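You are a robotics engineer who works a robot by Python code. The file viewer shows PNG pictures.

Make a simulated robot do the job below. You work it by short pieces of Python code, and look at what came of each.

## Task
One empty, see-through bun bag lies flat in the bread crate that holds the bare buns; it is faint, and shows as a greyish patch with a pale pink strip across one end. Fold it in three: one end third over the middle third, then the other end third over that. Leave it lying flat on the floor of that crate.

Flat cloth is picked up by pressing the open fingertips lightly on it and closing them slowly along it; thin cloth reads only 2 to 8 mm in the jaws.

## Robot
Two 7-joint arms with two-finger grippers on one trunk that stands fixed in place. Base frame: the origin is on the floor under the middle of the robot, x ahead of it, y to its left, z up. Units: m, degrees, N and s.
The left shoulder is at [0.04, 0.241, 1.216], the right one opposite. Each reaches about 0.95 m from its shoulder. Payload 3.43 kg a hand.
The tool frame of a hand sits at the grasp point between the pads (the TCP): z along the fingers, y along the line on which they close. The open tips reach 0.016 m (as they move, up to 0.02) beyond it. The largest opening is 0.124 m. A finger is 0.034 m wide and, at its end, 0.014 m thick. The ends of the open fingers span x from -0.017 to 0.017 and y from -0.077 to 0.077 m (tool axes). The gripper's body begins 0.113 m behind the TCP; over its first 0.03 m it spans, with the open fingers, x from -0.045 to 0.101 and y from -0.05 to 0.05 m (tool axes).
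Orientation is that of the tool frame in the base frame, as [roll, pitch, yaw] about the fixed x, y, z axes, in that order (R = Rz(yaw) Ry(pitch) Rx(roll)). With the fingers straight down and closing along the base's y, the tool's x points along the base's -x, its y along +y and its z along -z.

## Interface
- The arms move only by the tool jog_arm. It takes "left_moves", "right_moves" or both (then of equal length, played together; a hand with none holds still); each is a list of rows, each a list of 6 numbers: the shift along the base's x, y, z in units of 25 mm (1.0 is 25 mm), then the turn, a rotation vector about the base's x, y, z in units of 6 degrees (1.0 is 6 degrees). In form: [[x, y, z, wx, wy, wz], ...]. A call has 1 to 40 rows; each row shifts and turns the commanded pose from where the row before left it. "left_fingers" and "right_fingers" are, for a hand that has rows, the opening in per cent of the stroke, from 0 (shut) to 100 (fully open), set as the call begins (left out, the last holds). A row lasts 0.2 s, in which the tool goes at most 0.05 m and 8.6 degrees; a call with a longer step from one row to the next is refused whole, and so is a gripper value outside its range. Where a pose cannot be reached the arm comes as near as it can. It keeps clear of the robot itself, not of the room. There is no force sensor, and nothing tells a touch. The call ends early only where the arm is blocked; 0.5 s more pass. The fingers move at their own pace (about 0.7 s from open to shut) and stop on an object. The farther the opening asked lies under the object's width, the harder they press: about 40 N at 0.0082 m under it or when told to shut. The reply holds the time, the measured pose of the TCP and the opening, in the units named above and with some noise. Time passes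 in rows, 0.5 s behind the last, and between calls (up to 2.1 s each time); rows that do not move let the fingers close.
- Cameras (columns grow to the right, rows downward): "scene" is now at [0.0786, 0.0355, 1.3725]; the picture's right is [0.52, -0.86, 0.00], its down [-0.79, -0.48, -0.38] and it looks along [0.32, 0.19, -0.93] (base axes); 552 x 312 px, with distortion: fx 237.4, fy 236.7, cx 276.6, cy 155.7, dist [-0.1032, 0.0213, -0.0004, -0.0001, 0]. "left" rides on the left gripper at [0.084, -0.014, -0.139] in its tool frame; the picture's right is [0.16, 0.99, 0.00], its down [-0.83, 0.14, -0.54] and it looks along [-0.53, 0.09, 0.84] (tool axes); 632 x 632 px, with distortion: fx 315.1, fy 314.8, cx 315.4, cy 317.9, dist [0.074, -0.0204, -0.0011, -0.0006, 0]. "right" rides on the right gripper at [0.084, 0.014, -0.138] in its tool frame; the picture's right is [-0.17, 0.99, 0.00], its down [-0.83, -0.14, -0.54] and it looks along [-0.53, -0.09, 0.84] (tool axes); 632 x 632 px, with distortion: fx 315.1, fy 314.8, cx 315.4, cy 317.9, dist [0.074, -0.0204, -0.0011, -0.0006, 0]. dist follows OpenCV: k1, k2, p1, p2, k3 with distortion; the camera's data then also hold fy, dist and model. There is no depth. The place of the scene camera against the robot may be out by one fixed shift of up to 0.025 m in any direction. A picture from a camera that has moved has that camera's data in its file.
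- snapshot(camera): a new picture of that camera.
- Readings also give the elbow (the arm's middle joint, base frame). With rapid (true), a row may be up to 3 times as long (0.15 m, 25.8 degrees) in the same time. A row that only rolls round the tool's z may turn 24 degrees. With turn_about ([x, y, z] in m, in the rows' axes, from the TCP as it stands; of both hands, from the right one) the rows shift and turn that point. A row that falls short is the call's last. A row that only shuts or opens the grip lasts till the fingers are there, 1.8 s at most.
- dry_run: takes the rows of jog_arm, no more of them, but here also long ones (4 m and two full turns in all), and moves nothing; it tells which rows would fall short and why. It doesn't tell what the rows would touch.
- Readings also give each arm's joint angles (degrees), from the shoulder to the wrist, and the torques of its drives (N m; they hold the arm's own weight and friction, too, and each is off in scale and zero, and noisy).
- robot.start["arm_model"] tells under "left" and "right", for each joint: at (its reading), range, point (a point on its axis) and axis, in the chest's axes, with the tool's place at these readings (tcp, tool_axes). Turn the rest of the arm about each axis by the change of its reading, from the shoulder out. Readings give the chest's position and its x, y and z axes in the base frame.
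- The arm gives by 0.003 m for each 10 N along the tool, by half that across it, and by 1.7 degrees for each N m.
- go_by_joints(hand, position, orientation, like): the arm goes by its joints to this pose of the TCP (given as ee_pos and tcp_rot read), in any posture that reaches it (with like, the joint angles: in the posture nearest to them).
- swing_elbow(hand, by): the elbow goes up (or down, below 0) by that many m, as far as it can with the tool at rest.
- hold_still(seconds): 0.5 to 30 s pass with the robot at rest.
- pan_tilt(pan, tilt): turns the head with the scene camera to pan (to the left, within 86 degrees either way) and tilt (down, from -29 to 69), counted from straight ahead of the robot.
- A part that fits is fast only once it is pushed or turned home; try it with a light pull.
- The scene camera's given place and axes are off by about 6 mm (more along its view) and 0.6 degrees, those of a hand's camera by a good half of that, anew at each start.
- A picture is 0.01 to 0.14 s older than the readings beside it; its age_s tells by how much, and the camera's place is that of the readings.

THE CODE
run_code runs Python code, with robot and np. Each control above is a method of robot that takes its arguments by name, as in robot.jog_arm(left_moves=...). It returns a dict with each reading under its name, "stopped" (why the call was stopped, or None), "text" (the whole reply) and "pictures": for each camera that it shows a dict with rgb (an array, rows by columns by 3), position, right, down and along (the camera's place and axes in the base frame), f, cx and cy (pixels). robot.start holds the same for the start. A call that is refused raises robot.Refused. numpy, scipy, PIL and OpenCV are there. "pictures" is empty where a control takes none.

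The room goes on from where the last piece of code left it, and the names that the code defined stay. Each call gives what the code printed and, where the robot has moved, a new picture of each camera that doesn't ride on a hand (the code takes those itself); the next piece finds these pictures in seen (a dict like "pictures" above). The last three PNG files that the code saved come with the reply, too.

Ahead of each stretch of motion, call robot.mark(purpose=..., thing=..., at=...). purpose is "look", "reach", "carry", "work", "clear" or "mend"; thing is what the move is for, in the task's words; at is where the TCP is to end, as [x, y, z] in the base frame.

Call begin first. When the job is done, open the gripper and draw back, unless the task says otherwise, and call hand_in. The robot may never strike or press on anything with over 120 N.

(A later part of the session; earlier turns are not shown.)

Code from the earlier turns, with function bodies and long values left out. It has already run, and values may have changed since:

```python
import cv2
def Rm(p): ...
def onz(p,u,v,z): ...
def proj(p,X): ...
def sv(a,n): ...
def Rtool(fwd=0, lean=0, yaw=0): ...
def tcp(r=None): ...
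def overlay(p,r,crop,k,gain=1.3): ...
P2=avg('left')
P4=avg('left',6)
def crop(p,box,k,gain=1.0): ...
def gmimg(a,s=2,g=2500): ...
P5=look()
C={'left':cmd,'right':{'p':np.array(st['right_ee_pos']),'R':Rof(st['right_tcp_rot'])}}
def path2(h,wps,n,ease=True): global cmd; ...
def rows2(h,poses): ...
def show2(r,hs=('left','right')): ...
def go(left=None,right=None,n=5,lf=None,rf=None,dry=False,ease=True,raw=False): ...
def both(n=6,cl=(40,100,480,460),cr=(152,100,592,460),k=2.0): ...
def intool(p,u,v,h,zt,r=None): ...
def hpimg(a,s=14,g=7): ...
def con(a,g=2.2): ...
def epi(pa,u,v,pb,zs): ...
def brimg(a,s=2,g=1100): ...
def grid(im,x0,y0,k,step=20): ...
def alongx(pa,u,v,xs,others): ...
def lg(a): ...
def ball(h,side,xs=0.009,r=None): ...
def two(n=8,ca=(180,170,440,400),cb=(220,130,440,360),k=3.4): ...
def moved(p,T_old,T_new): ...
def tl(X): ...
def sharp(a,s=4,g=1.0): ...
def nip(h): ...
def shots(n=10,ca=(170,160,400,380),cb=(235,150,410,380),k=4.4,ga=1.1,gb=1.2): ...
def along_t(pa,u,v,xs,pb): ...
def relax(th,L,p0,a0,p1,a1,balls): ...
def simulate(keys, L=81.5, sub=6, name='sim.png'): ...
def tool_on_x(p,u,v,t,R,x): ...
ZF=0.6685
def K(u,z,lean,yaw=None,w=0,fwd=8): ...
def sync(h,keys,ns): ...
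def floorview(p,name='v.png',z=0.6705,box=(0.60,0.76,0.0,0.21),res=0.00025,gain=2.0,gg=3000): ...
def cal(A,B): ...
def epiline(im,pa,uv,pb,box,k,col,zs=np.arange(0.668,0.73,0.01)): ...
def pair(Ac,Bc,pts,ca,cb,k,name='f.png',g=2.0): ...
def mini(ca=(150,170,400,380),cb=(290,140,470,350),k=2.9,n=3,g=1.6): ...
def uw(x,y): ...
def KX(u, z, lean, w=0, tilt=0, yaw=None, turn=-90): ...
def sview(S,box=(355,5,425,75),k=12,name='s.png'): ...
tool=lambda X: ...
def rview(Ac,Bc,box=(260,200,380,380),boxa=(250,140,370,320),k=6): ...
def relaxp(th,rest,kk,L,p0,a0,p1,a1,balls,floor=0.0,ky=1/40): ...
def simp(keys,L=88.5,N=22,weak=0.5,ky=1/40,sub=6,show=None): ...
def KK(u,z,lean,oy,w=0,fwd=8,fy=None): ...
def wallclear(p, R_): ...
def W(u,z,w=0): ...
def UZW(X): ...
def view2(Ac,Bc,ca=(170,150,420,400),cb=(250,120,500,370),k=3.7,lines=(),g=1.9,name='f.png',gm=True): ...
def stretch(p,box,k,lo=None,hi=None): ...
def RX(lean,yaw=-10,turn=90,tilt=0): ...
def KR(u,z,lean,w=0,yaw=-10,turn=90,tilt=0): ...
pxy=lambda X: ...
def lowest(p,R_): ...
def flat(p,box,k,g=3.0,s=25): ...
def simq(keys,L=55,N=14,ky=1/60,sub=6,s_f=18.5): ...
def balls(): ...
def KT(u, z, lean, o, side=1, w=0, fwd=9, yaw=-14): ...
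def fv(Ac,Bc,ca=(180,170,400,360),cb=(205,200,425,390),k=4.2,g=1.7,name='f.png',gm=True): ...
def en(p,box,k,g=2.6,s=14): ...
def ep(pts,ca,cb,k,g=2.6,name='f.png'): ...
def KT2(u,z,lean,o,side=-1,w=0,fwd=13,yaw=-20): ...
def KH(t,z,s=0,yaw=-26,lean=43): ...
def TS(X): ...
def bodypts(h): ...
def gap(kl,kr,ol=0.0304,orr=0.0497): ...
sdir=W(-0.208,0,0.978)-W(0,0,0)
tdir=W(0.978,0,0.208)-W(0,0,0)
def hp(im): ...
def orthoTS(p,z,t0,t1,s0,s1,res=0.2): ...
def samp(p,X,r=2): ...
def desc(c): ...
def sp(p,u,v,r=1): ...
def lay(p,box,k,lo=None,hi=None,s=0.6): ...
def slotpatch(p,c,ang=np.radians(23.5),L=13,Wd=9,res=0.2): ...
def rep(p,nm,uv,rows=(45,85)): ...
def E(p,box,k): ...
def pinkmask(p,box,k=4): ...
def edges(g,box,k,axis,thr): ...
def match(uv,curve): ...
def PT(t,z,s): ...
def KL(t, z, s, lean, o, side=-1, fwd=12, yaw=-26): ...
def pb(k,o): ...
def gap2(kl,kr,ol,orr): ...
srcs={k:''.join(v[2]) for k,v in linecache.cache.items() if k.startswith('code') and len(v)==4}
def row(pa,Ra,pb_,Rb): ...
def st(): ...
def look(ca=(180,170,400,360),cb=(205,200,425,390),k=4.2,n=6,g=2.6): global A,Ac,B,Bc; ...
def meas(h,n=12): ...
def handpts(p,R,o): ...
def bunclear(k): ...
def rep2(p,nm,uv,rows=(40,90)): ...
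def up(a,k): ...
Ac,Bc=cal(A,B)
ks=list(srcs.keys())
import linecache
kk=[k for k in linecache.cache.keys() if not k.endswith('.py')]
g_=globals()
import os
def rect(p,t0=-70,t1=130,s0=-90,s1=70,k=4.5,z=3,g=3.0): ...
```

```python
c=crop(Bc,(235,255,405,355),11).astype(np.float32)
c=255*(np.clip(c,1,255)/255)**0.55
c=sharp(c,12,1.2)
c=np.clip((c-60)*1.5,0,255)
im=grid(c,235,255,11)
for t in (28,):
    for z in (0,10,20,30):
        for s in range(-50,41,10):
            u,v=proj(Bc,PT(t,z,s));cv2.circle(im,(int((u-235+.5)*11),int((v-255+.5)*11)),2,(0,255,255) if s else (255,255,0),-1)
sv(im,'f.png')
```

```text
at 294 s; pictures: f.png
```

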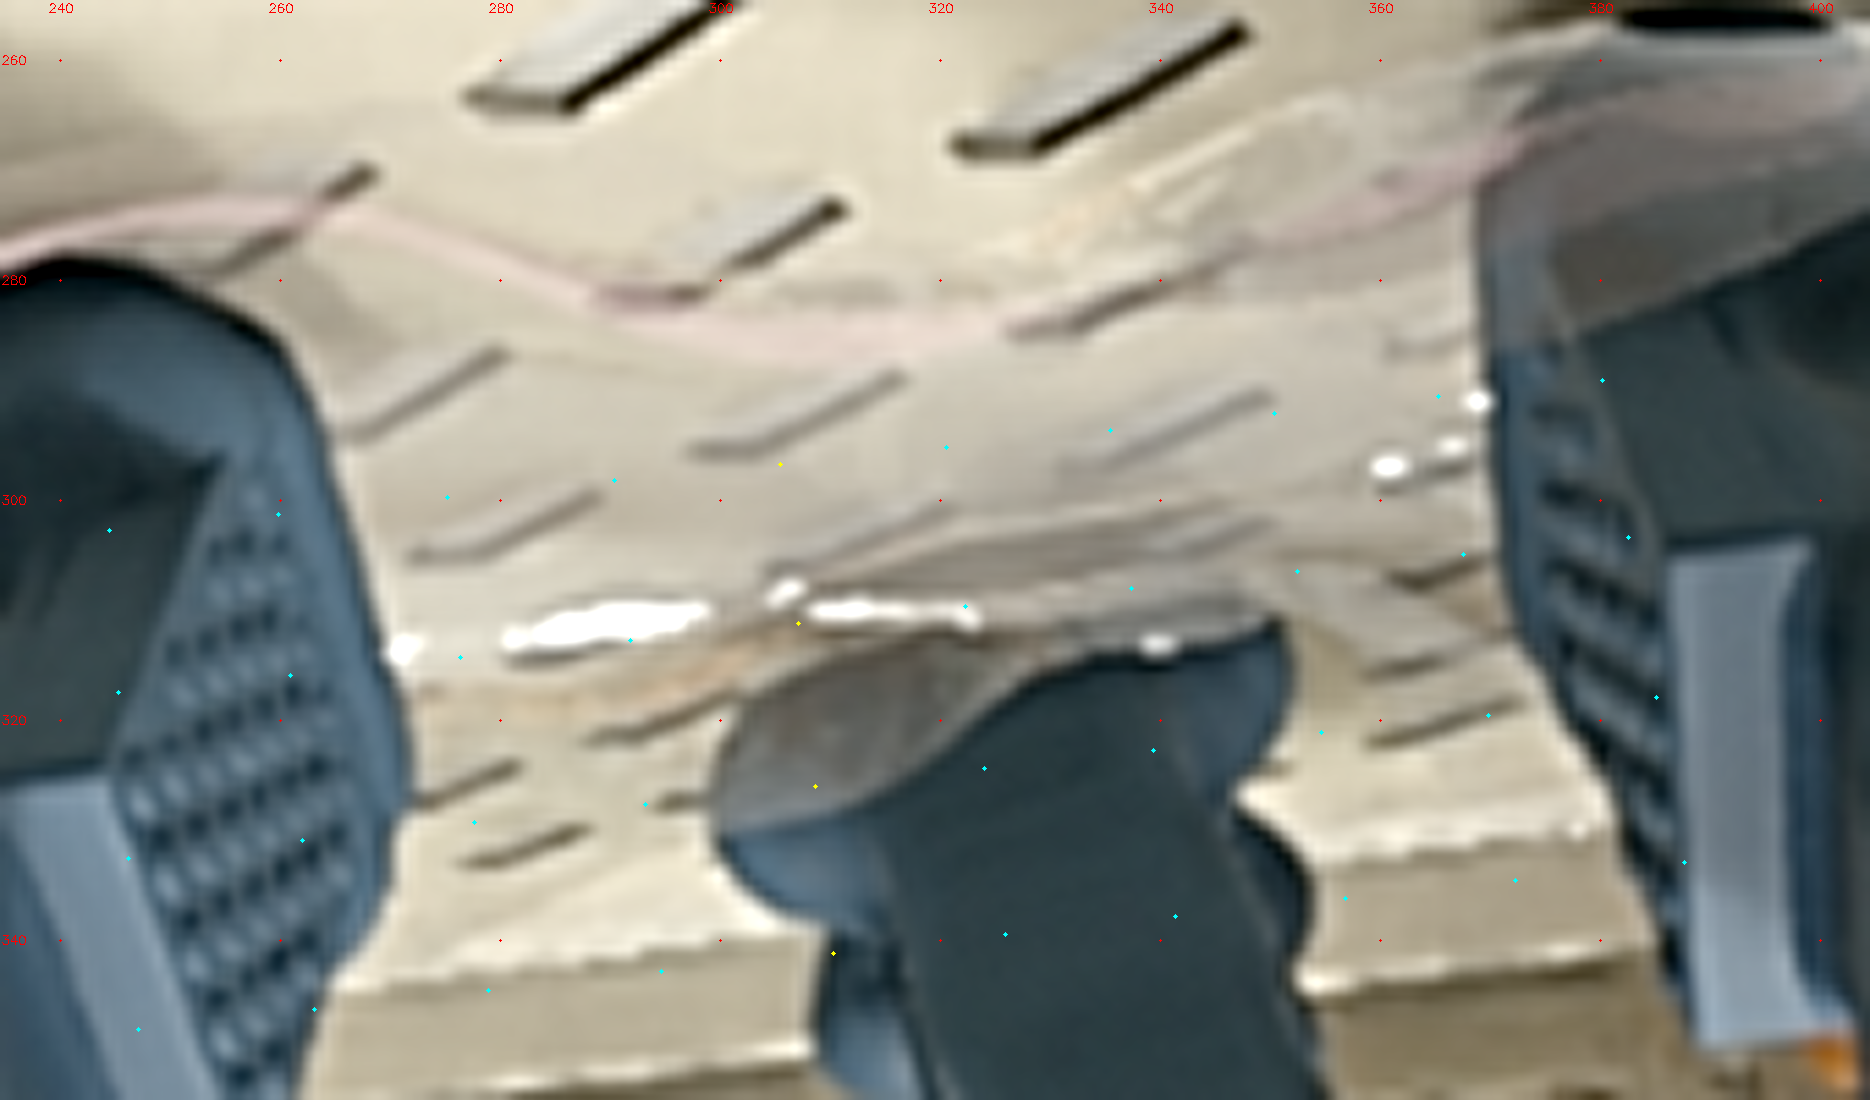

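```python
def KN(t,z,s,lean=0,fwd=13,yaw=-18):
    # left hand: nip (between the capsule centres) at t,z,s
    R_=Rtool(fwd,lean,yaw);return (PT(t,z,s)-R_.apply([0,0,0.009]),R_)
kr=(C['right']['p'],C['right']['R'])
for k in (KN(70,44,-6,0),KN(40,40,-3,0),KN(40,19,-3,0),KN(90,16,-10,0),KN(90,16,-10,8),KN(100,16,-10,12)):
    print(wallclear(*k),gap2(k,kr,34,55.7),TS(k[0]+k[1].apply([0.084,-0.014,-0.139])))
k1=KN(80,30,-11,8);k2=KN(58,46,-5,0)
pl=sync('left',[k1,k2],[2,4])
t=go(left=pl,raw=True,dry=True)
A_old,B_old=Ac,Bc
if 'every row' in t and wallclear(*k2)[0]>8:
    robot.mark(purpose='mend',thing='bun bag: reach for the crumpled plain end',at=[float(v) for v in k2[0]])
    go(left=pl,raw=True,lf=30);st();look(ca=(170,200,390,390),cb=(205,200,425,390),n=14,g=3.0)
    sv(np.hstack([rect(A_old,-50,80,-70,60,7,12),rect(Ac,-50,80,-70,60,7,12)]),'g.png')
```

```text
(30, 265) fingers 29.8 body 72.9 [  40.1  169.3 -118. ]
(57, 234) fingers 5.8 body 43.3 [  10.1  165.3 -115. ]
(55, 234) fingers 1.7 body 40.0 [  10.1  144.3 -115. ]
(5, 285) fingers 42.4 body 90.5 [  60.1  141.3 -122.1]
(23, 268) fingers 41.4 body 72.8 [  42.9  138.1 -119.6]
(23, 270) fingers 50.0 body 72.6 [  44.6  135.7 -118.5]
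every row is in reach
t 296.0 stopped None
  left [0.7145, 0.1044, 0.7225] err mm [ 0.9  1.5 -0.8] rot err [ 0.5  0.3 -0. ] open 0.0369 tau [27.12, 0.34, 6.38, 6.43] q [59.3, 5.0, -60.8, 36.8, 71.8, -79.5, 32.6] elb [0.3621, 0.2455, 1.0383]
[[31.0, 43.1, -9.8], [33.4, 47.0, 7.7], [86.0, 43.4, -17.5], [88.4, 47.4, -0.1], [-8.2, 11.2, 31.3], [4.7, 23.5, 29.5], [-18.6, 11.2, -42.3], [-5.7, 23.5, -44.1]]
at 297 s; pictures: scene, f.png, g.png
```

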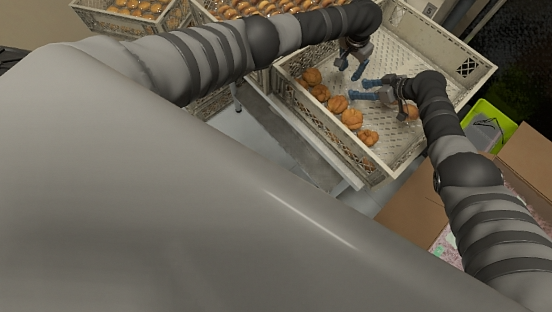

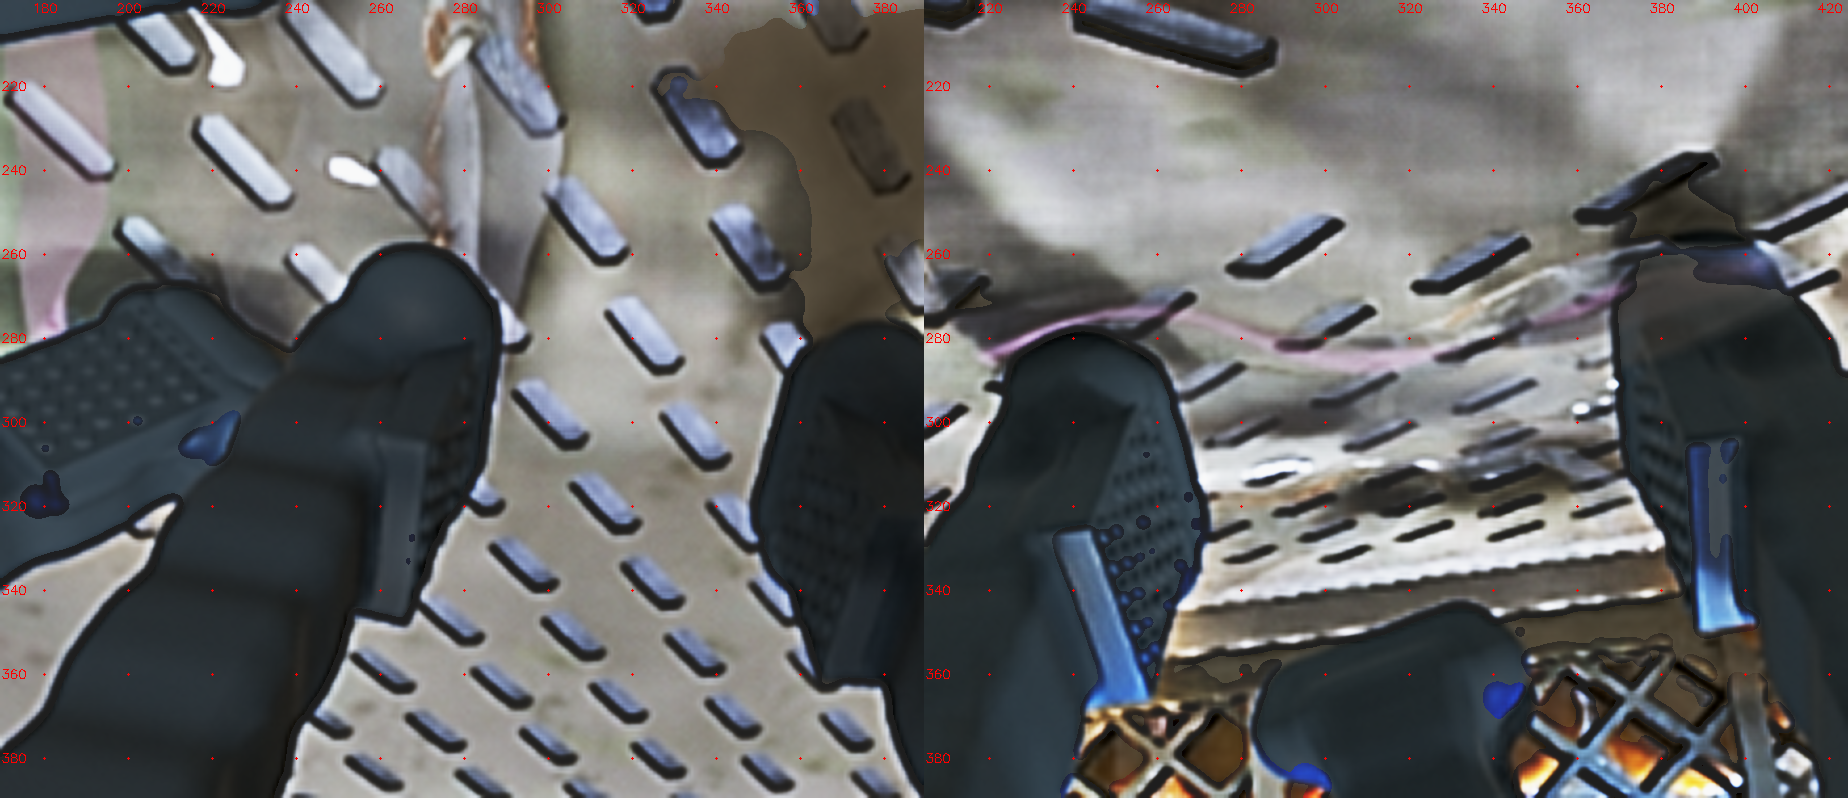

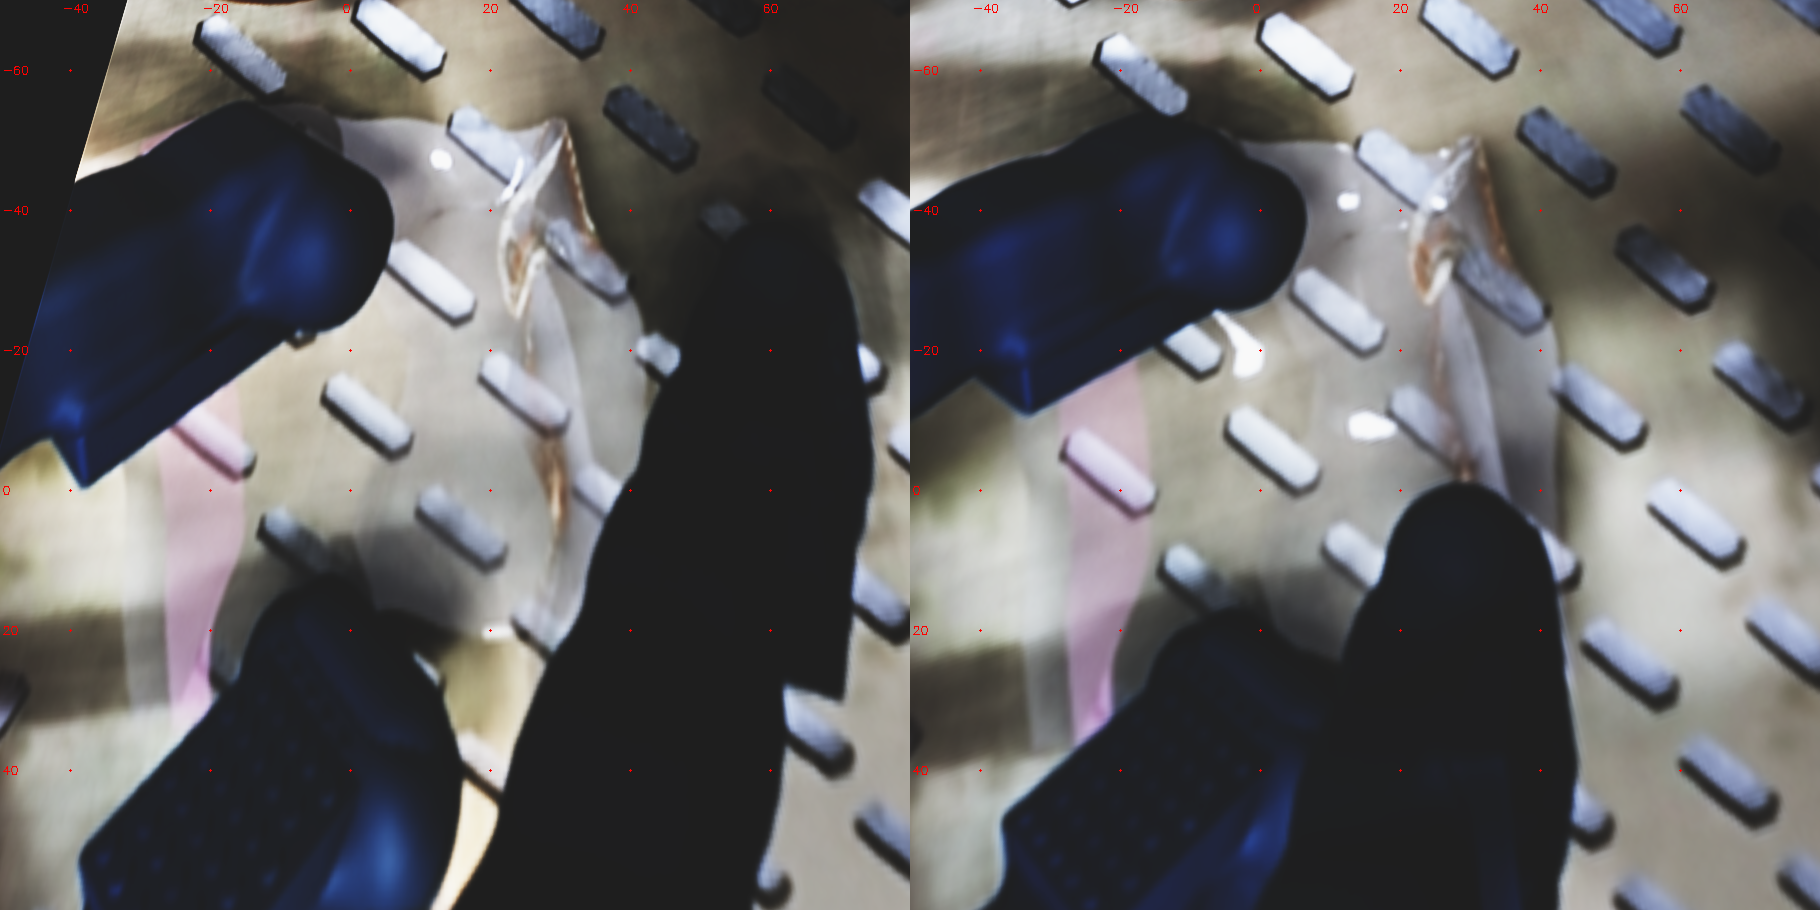

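```python
k1=KN(37,42,-5,0);k2=KN(33.5,31,-5,0);k3=KN(33,21,-5,0)
pl=sync('left',[k1,k2,k3],[4,2,3])
print([gap2(a,kr,19,55.7) for a in (k1,k2,k3)],gap2(pl[1],kr,36,55.7))
t=go(left=pl,raw=True,dry=True)
if 'every row' in t and min(float(gap2(a,kr,19,55.7).split()[1]) for a in pl)>2.5:
    robot.mark(purpose='mend',thing='bun bag: take the crumpled plain end',at=[float(v) for v in k3[0]])
    go(left=pl,raw=True,lf=15);st();look(ca=(210,170,430,360),cb=(205,200,425,390),n=14,g=3.0)
def side(box=(235,255,405,355),k=10,t=None,name='g.png'):
    c=crop(Bc,box,k).astype(np.float32);c=255*(np.clip(c,1,255)/255)**0.55;c=np.clip((sharp(c,k*1.1,1.2)-60)*1.5,0,255);im=grid(c,box[0],box[1],k)
    if t is not None:
        for z in (0,10,20,30,40):
            for s in range(-50,41,10):
                u,v=proj(Bc,PT(t,z,s));cv2.circle(im,(int((u-box[0]+.5)*k),int((v-box[1]+.5)*k)),2,(0,255,255) if s else (255,255,0),-1)
    sv(im,name)
side(t=33)
```

```text
['fingers 10.8 body 41.7', 'fingers 2.5 body 34.7', 'fingers 3.3 body 33.5'] fingers 12.2 body 50.1
every row is in reach
at 298 s; pictures: scene, g.png
```

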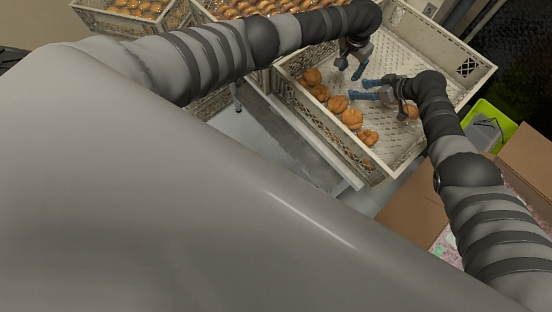

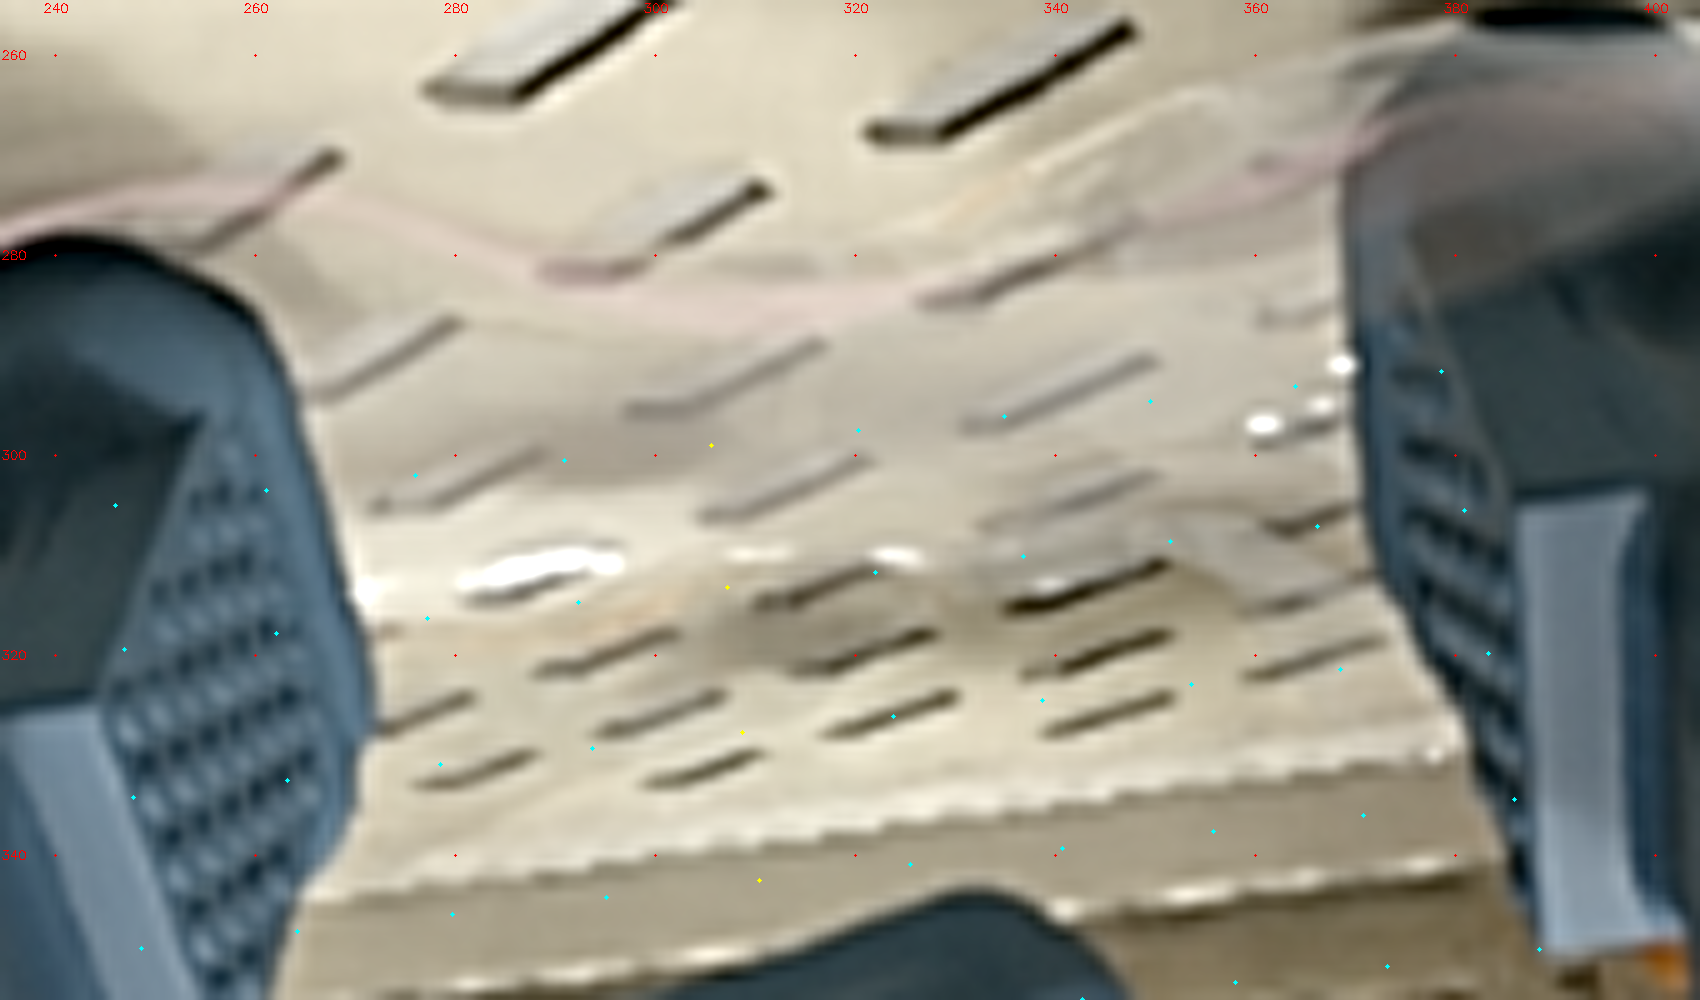

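```python
k1=KN(38,42,-7,0);k2=KN(34.5,31,-7,0);k3=KN(33.5,21,-6.5,0)
pl=sync('left',[k1,k2,k3],[4,2,3])
gs=[float(gap2(a,kr,18.6,55.7).split()[1]) for a in pl];print(gs)
t=go(left=pl,raw=True,dry=True)
if 'every row' in t and min(gs)>3:
    robot.mark(purpose='mend',thing='bun bag: take the crumpled plain end',at=[float(v) for v in k3[0]])
    go(left=pl,raw=True,lf=15);st();look(ca=(210,170,430,360),cb=(205,200,425,390),n=14,g=3.0);side(t=33)
```

```text
[23.7, 19.2, 15.5, 12.5, 7.8, 4.9, 4.1, 4.2, 4.6]
every row is in reach
t 300.6 stopped None
  left [0.7019, 0.0835, 0.698] err mm [ 0.4  1.9 -0.3] rot err [ 0.5  0.3 -0. ] open 0.0186 tau [26.73, -0.84, 5.53, 5.82] q [57.6, 2.3, -61.6, 34.4, 69.3, -76.2, 32.7] elb [0.3597, 0.2278, 1.0298]
[[15.8, 18.6, -13.2], [18.2, 22.6, 4.2], [52.6, 18.9, -18.3], [55.1, 22.8, -1.0], [-8.3, 11.2, 31.3], [4.7, 23.5, 29.5], [-18.7, 11.2, -42.2], [-5.8, 23.5, -44.1]]
at 301 s; pictures: scene, f.png, g.png
```

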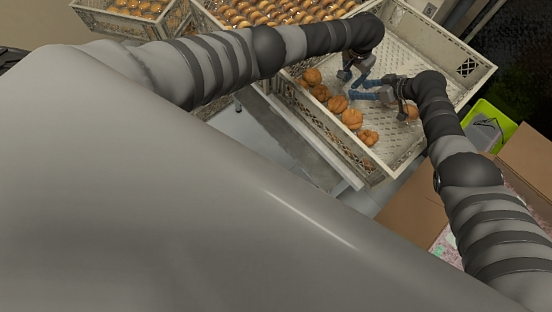

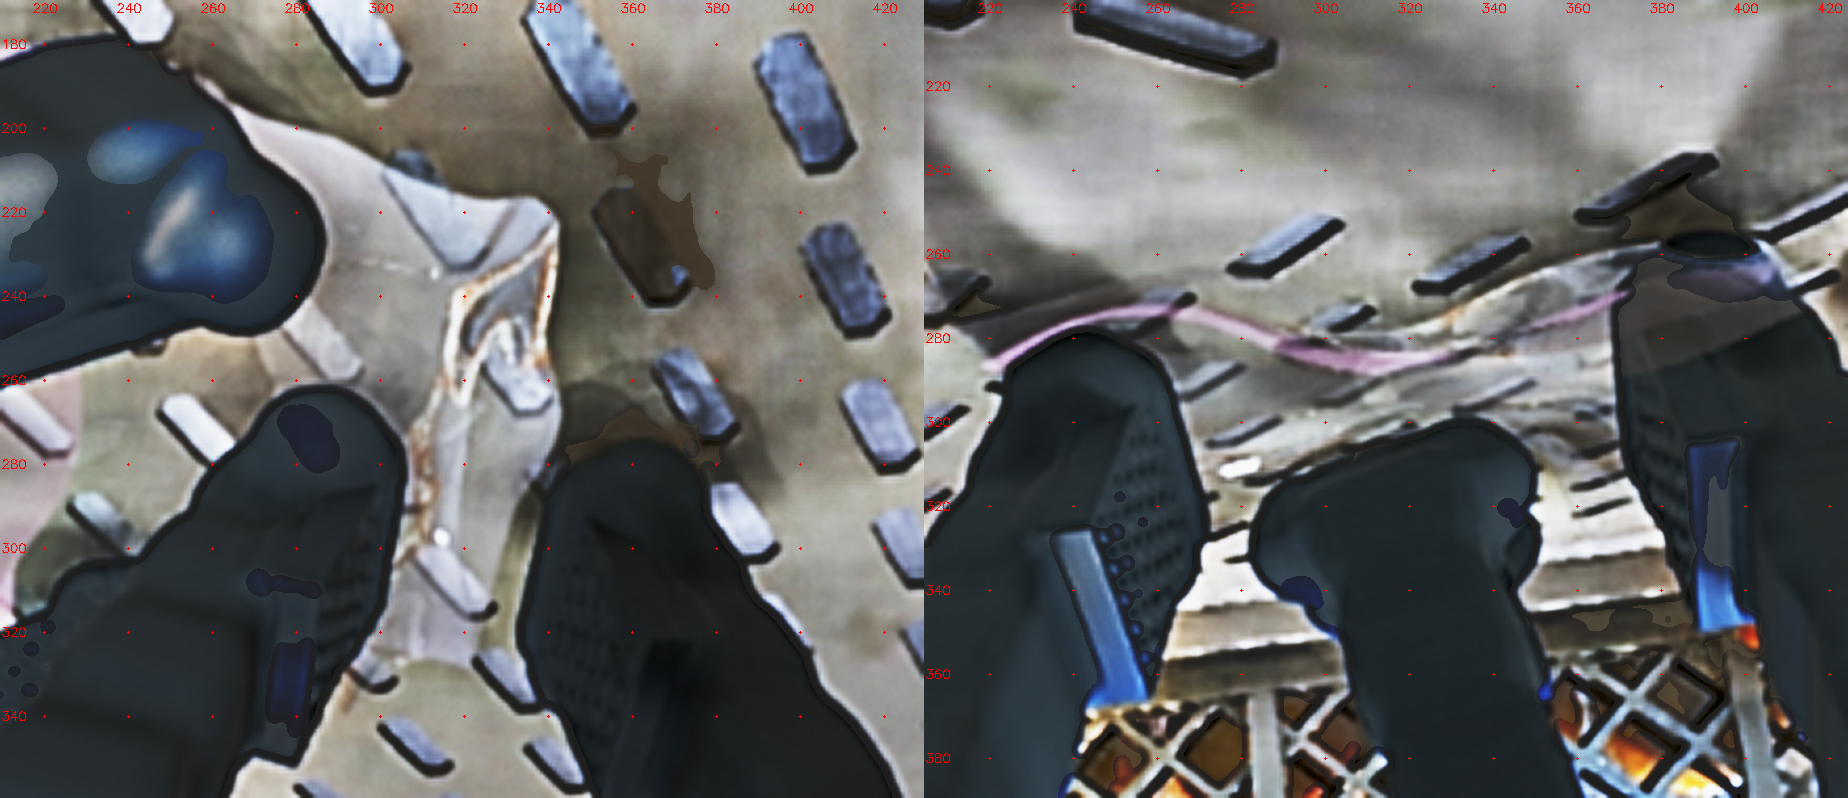

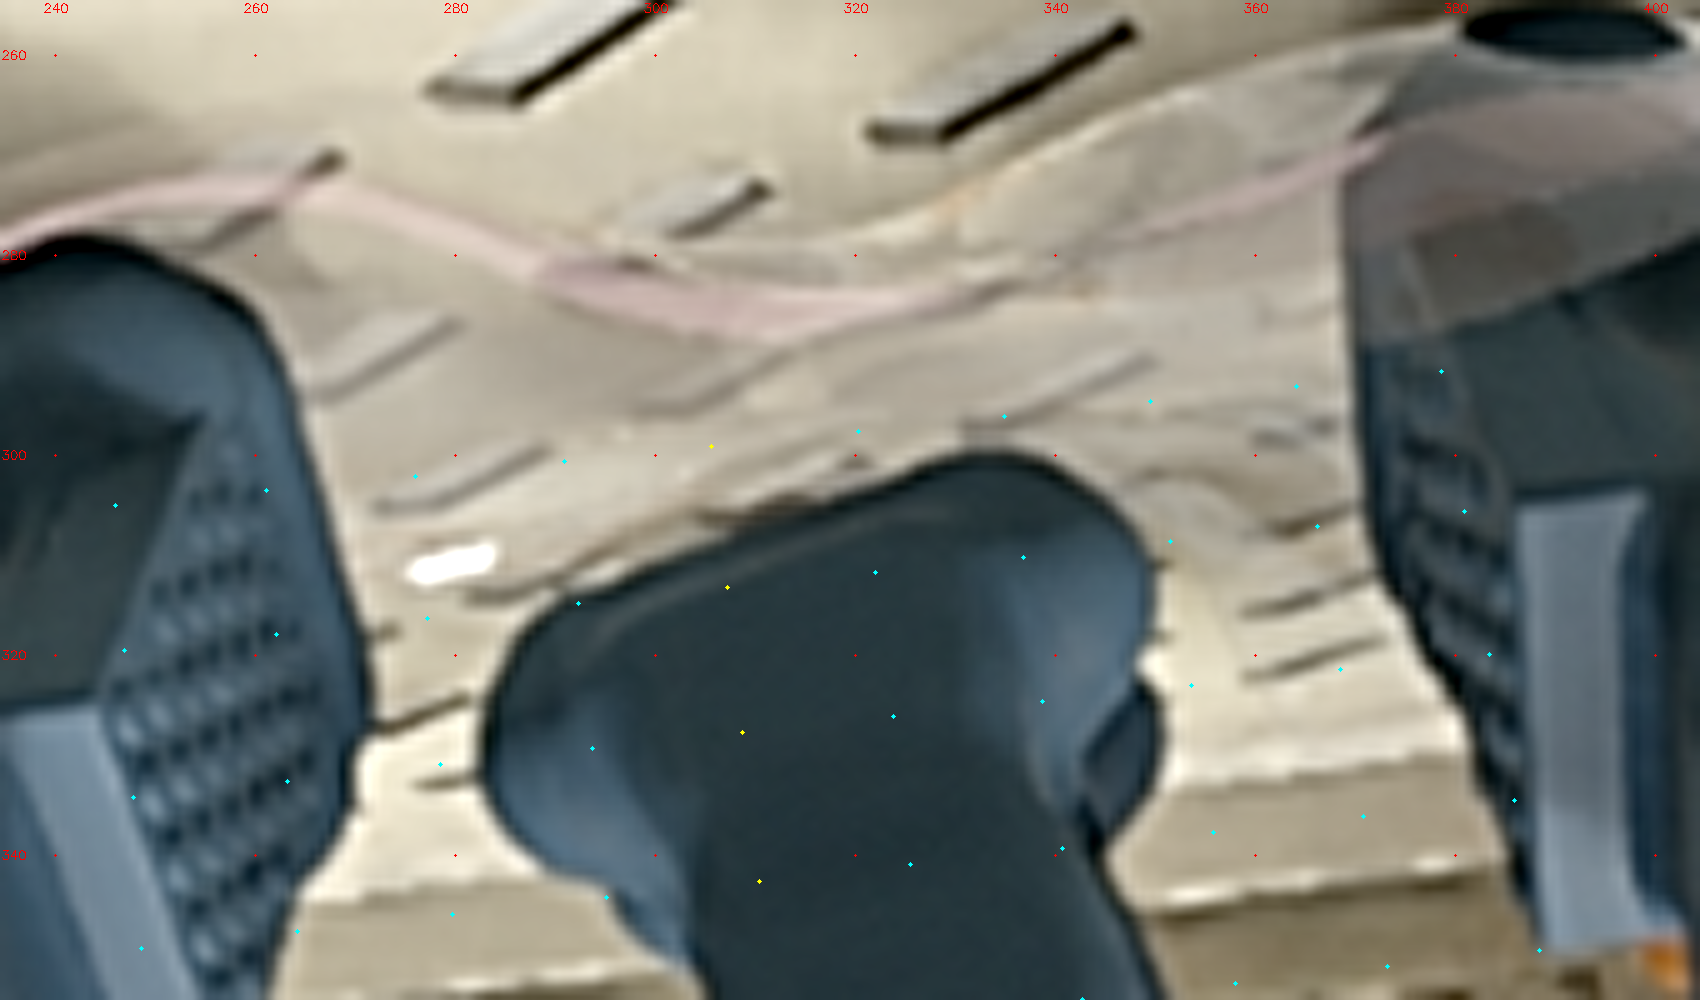

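```python
sv(np.hstack([en(Ac,(275,200,375,350),8.5,2.2),lay(Ac,(275,200,375,350),8.5)]),'f.png')
print(TS(np.array(Ac['position'])))
for nm,uv in dict(edge_c=(343,268),edge_n=(342,222),e2=(333,290),e3=(326,310),e4=(322,326),lensR=(319,285),lensR2=(318,300),crest=(309,285),tip=(319,266),crest_n=(317,243)).items():
    print(nm,[TS(onz(Ac,*uv,ZF+z/1000)).tolist() for z in(3,12,22)])
```

```text
0.18443935 0.48016858
[   2.4  146.  -116.7]
edge_c [[41.2, 3.0, -19.3], [38.8, 12.0, -25.4], [36.0, 22.0, -32.2]]
edge_n [[31.1, 3.0, -44.9], [29.4, 12.0, -49.4], [27.3, 22.0, -54.4]]
e2 [[41.1, 3.0, -2.5], [38.7, 12.0, -9.7], [36.0, 22.0, -17.7]]
e3 [[42.3, 3.0, 14.4], [39.7, 12.0, 6.2], [37.0, 22.0, -3.1]]
e4 [[44.3, 3.0, 29.2], [41.8, 12.0, 20.0], [38.8, 22.0, 9.8]]
lensR [[32.2, 3.0, -3.5], [30.3, 12.0, -10.5], [28.2, 22.0, -18.5]]
lensR2 [[35.0, 3.0, 8.0], [33.0, 12.0, 0.1], [30.7, 22.0, -8.6]]
crest [[26.7, 3.0, -1.6], [25.1, 12.0, -8.8], [23.4, 22.0, -16.8]]
tip [[28.2, 3.0, -16.3], [26.6, 12.0, -22.6], [24.8, 22.0, -29.6]]
crest_n [[22.9, 3.0, -29.8], [21.6, 12.0, -35.3], [20.1, 22.0, -41.3]]
at 301 s; pictures: f.png
```

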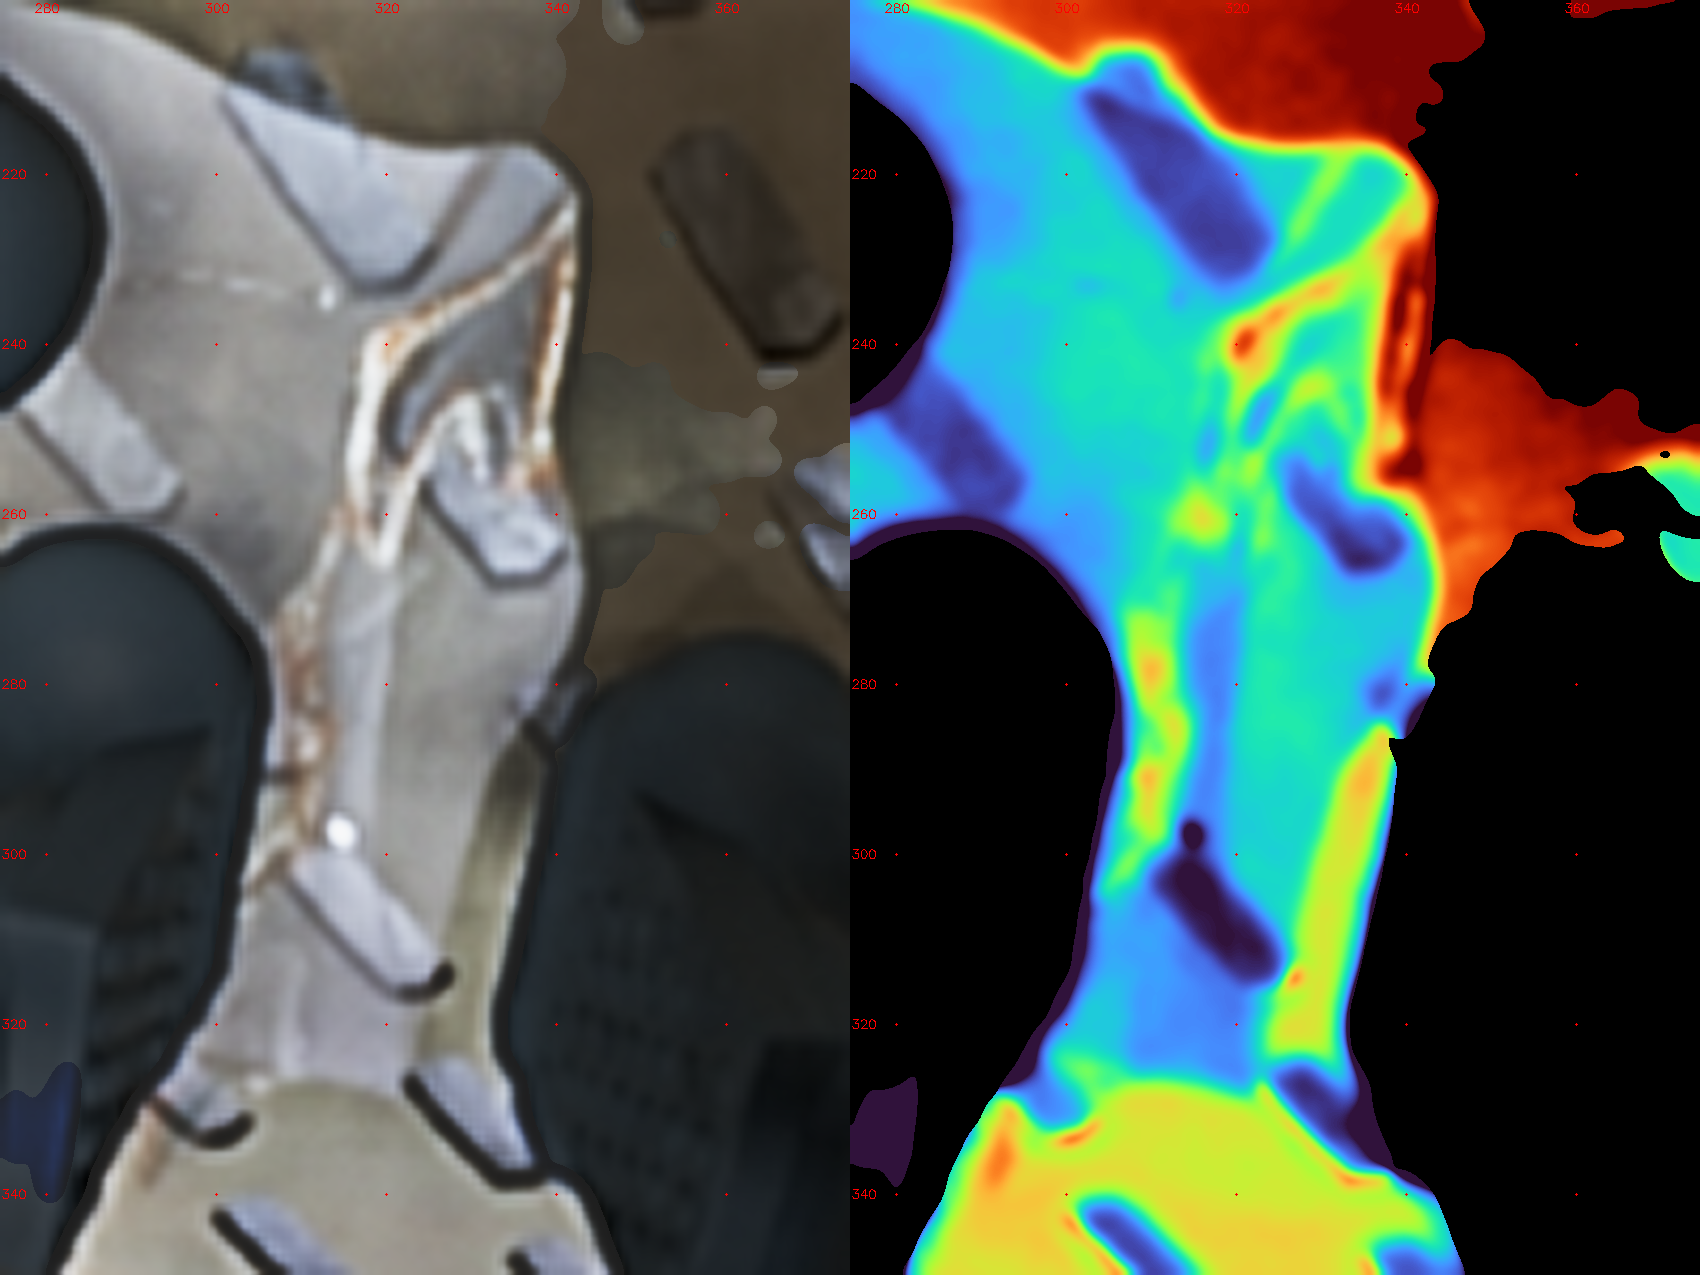

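```python
k=KN(31,20.5,-6.2,0)
robot.mark(purpose='mend',thing='bun bag: take the crumpled plain end',at=[float(v) for v in k[0]])
go(left=sync('left',[k,k],[4,2]),raw=True,lf=0);st();look(ca=(250,180,400,360),cb=(205,200,425,390),k=5,n=14,g=2.4);side(t=31)
```

```text
t 302.3 stopped None
  left [0.6999, 0.08, 0.6963] err mm [-0.8  0.8 -1.5] rot err [ 0.5  0.2 -0. ] open 0.0001 tau [26.73, -0.25, 5.71, 6.21] q [57.5, 2.1, -61.7, 34.4, 69.0, -76.2, 33.0] elb [0.3582, 0.23, 1.0306]
[[20.9, 17.0, -14.7], [23.4, 20.9, 2.7], [39.5, 17.1, -17.3], [41.8, 21.1, 0.1], [-8.3, 11.2, 31.3], [4.7, 23.5, 29.5], [-18.7, 11.2, -42.2], [-5.8, 23.5, -44.1]]
at 302 s; pictures: scene, f.png, g.png
```

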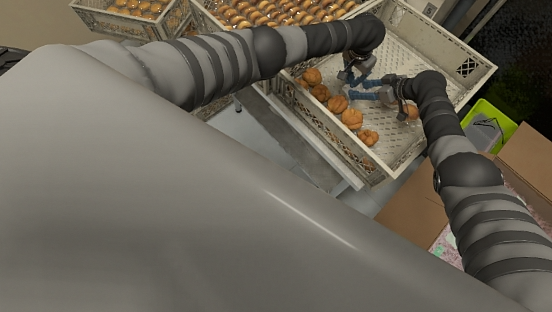

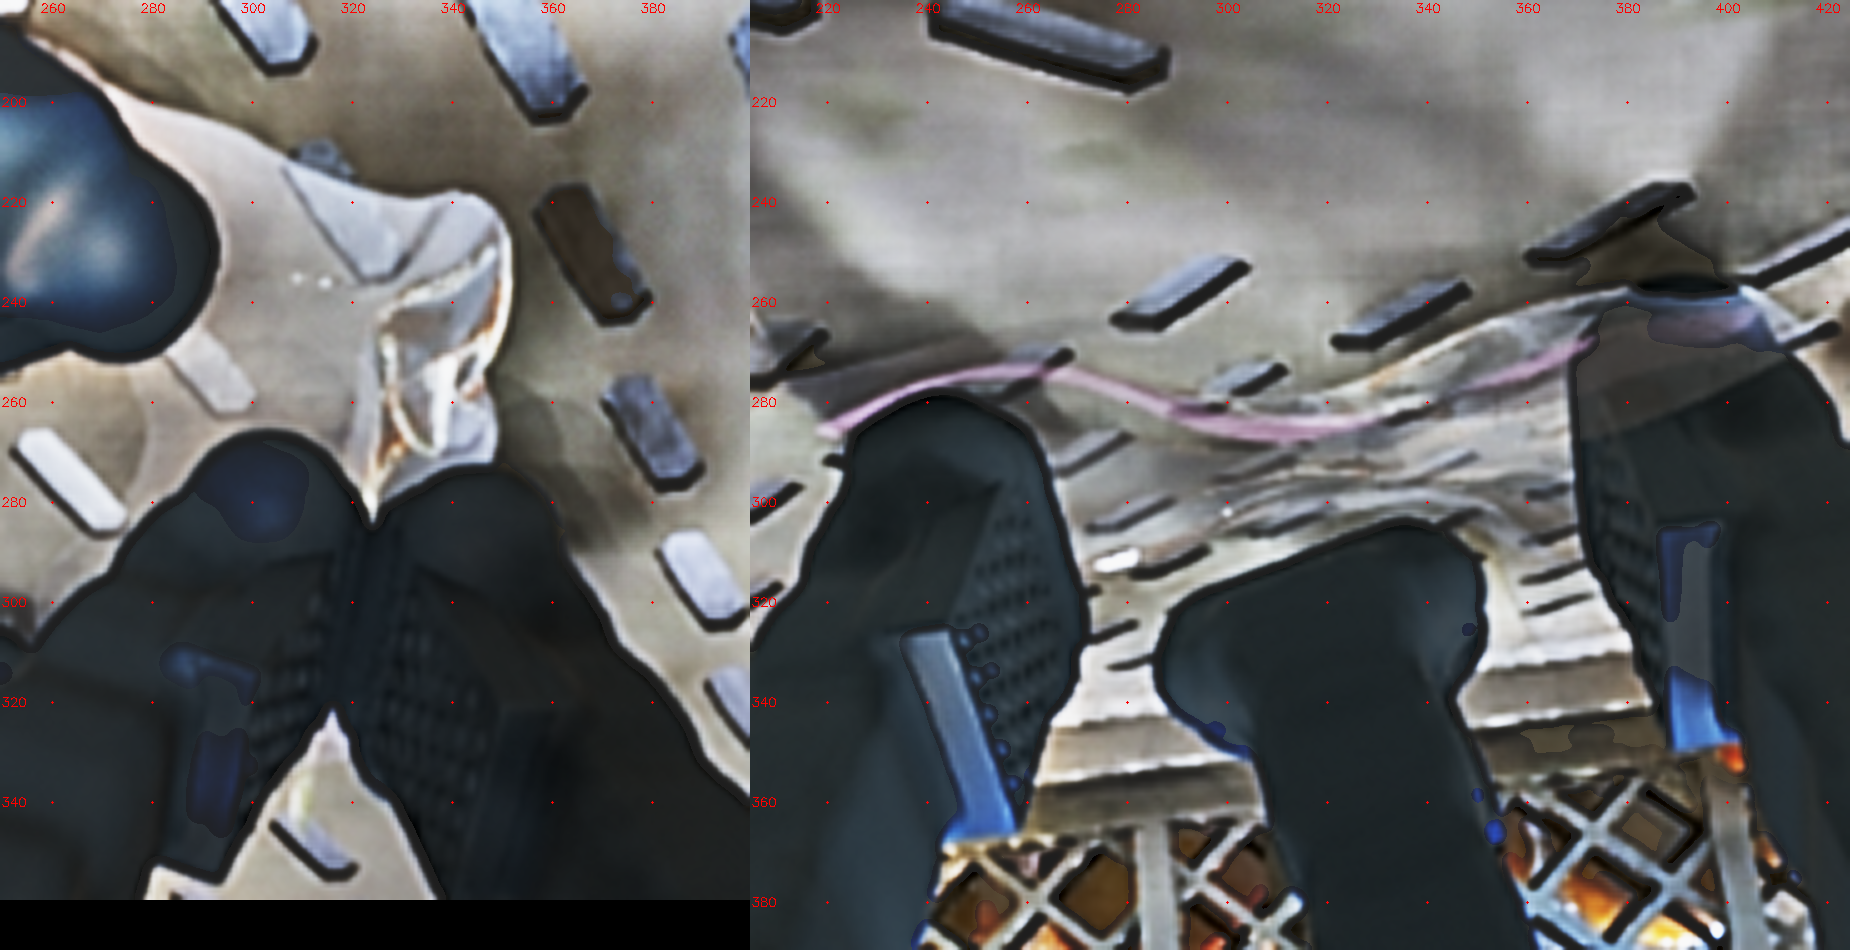

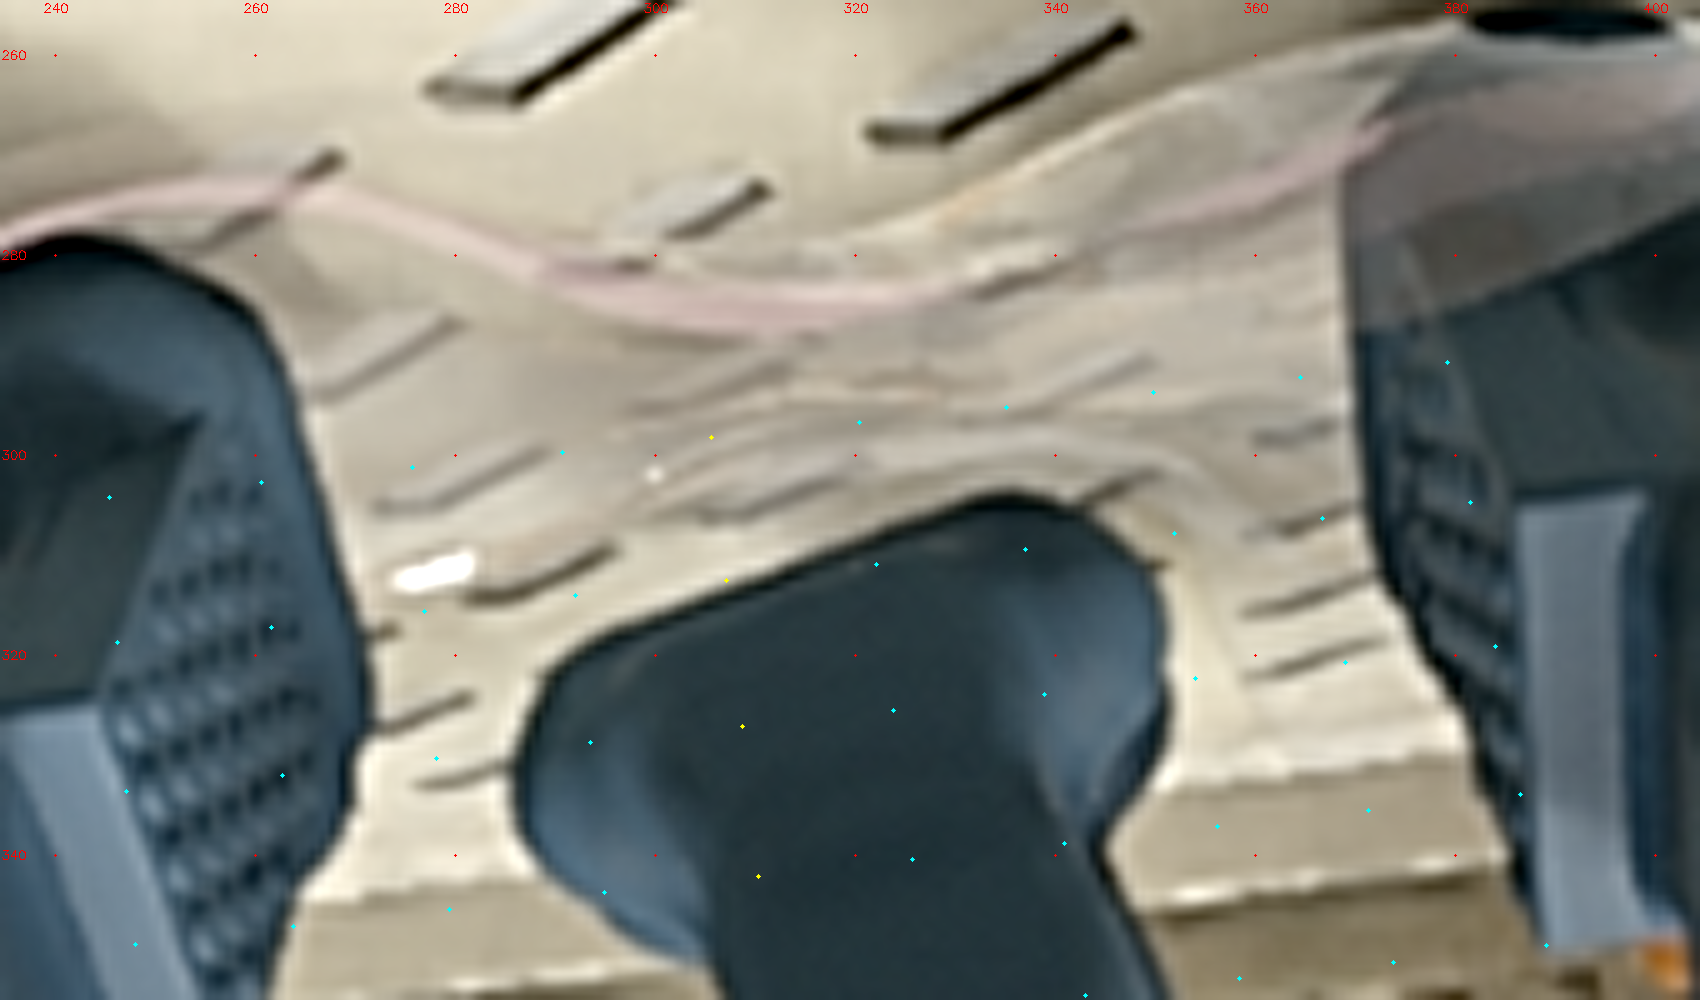

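```python
A_old,B_old=Ac,Bc
k=KN(45,22,-8,0)
robot.mark(purpose='mend',thing='bun bag: pull the crumpled plain end out',at=[float(v) for v in k[0]])
go(left=sync('left',[k],[6]),raw=True);st();look(ca=(210,170,400,360),cb=(205,200,425,390),k=4.5,n=14,g=2.4);side(t=45)
```

```text
t 303.9 stopped None
  left [0.7052, 0.0934, 0.6986] err mm [-0.   0.8 -0.7] rot err [ 0.4  0.3 -0. ] open 0.0001 tau [27.72, 0.03, 5.87, 6.05] q [57.8, 2.8, -61.0, 33.6, 69.5, -75.9, 31.2] elb [0.3579, 0.2343, 1.0344]
[[35.3, 19.3, -15.8], [37.8, 23.2, 1.6], [53.8, 19.4, -18.4], [56.2, 23.3, -1.0], [-8.3, 11.2, 31.3], [4.7, 23.5, 29.5], [-18.7, 11.2, -42.2], [-5.8, 23.5, -44.1]]
at 304 s; pictures: scene, f.png, g.png
```

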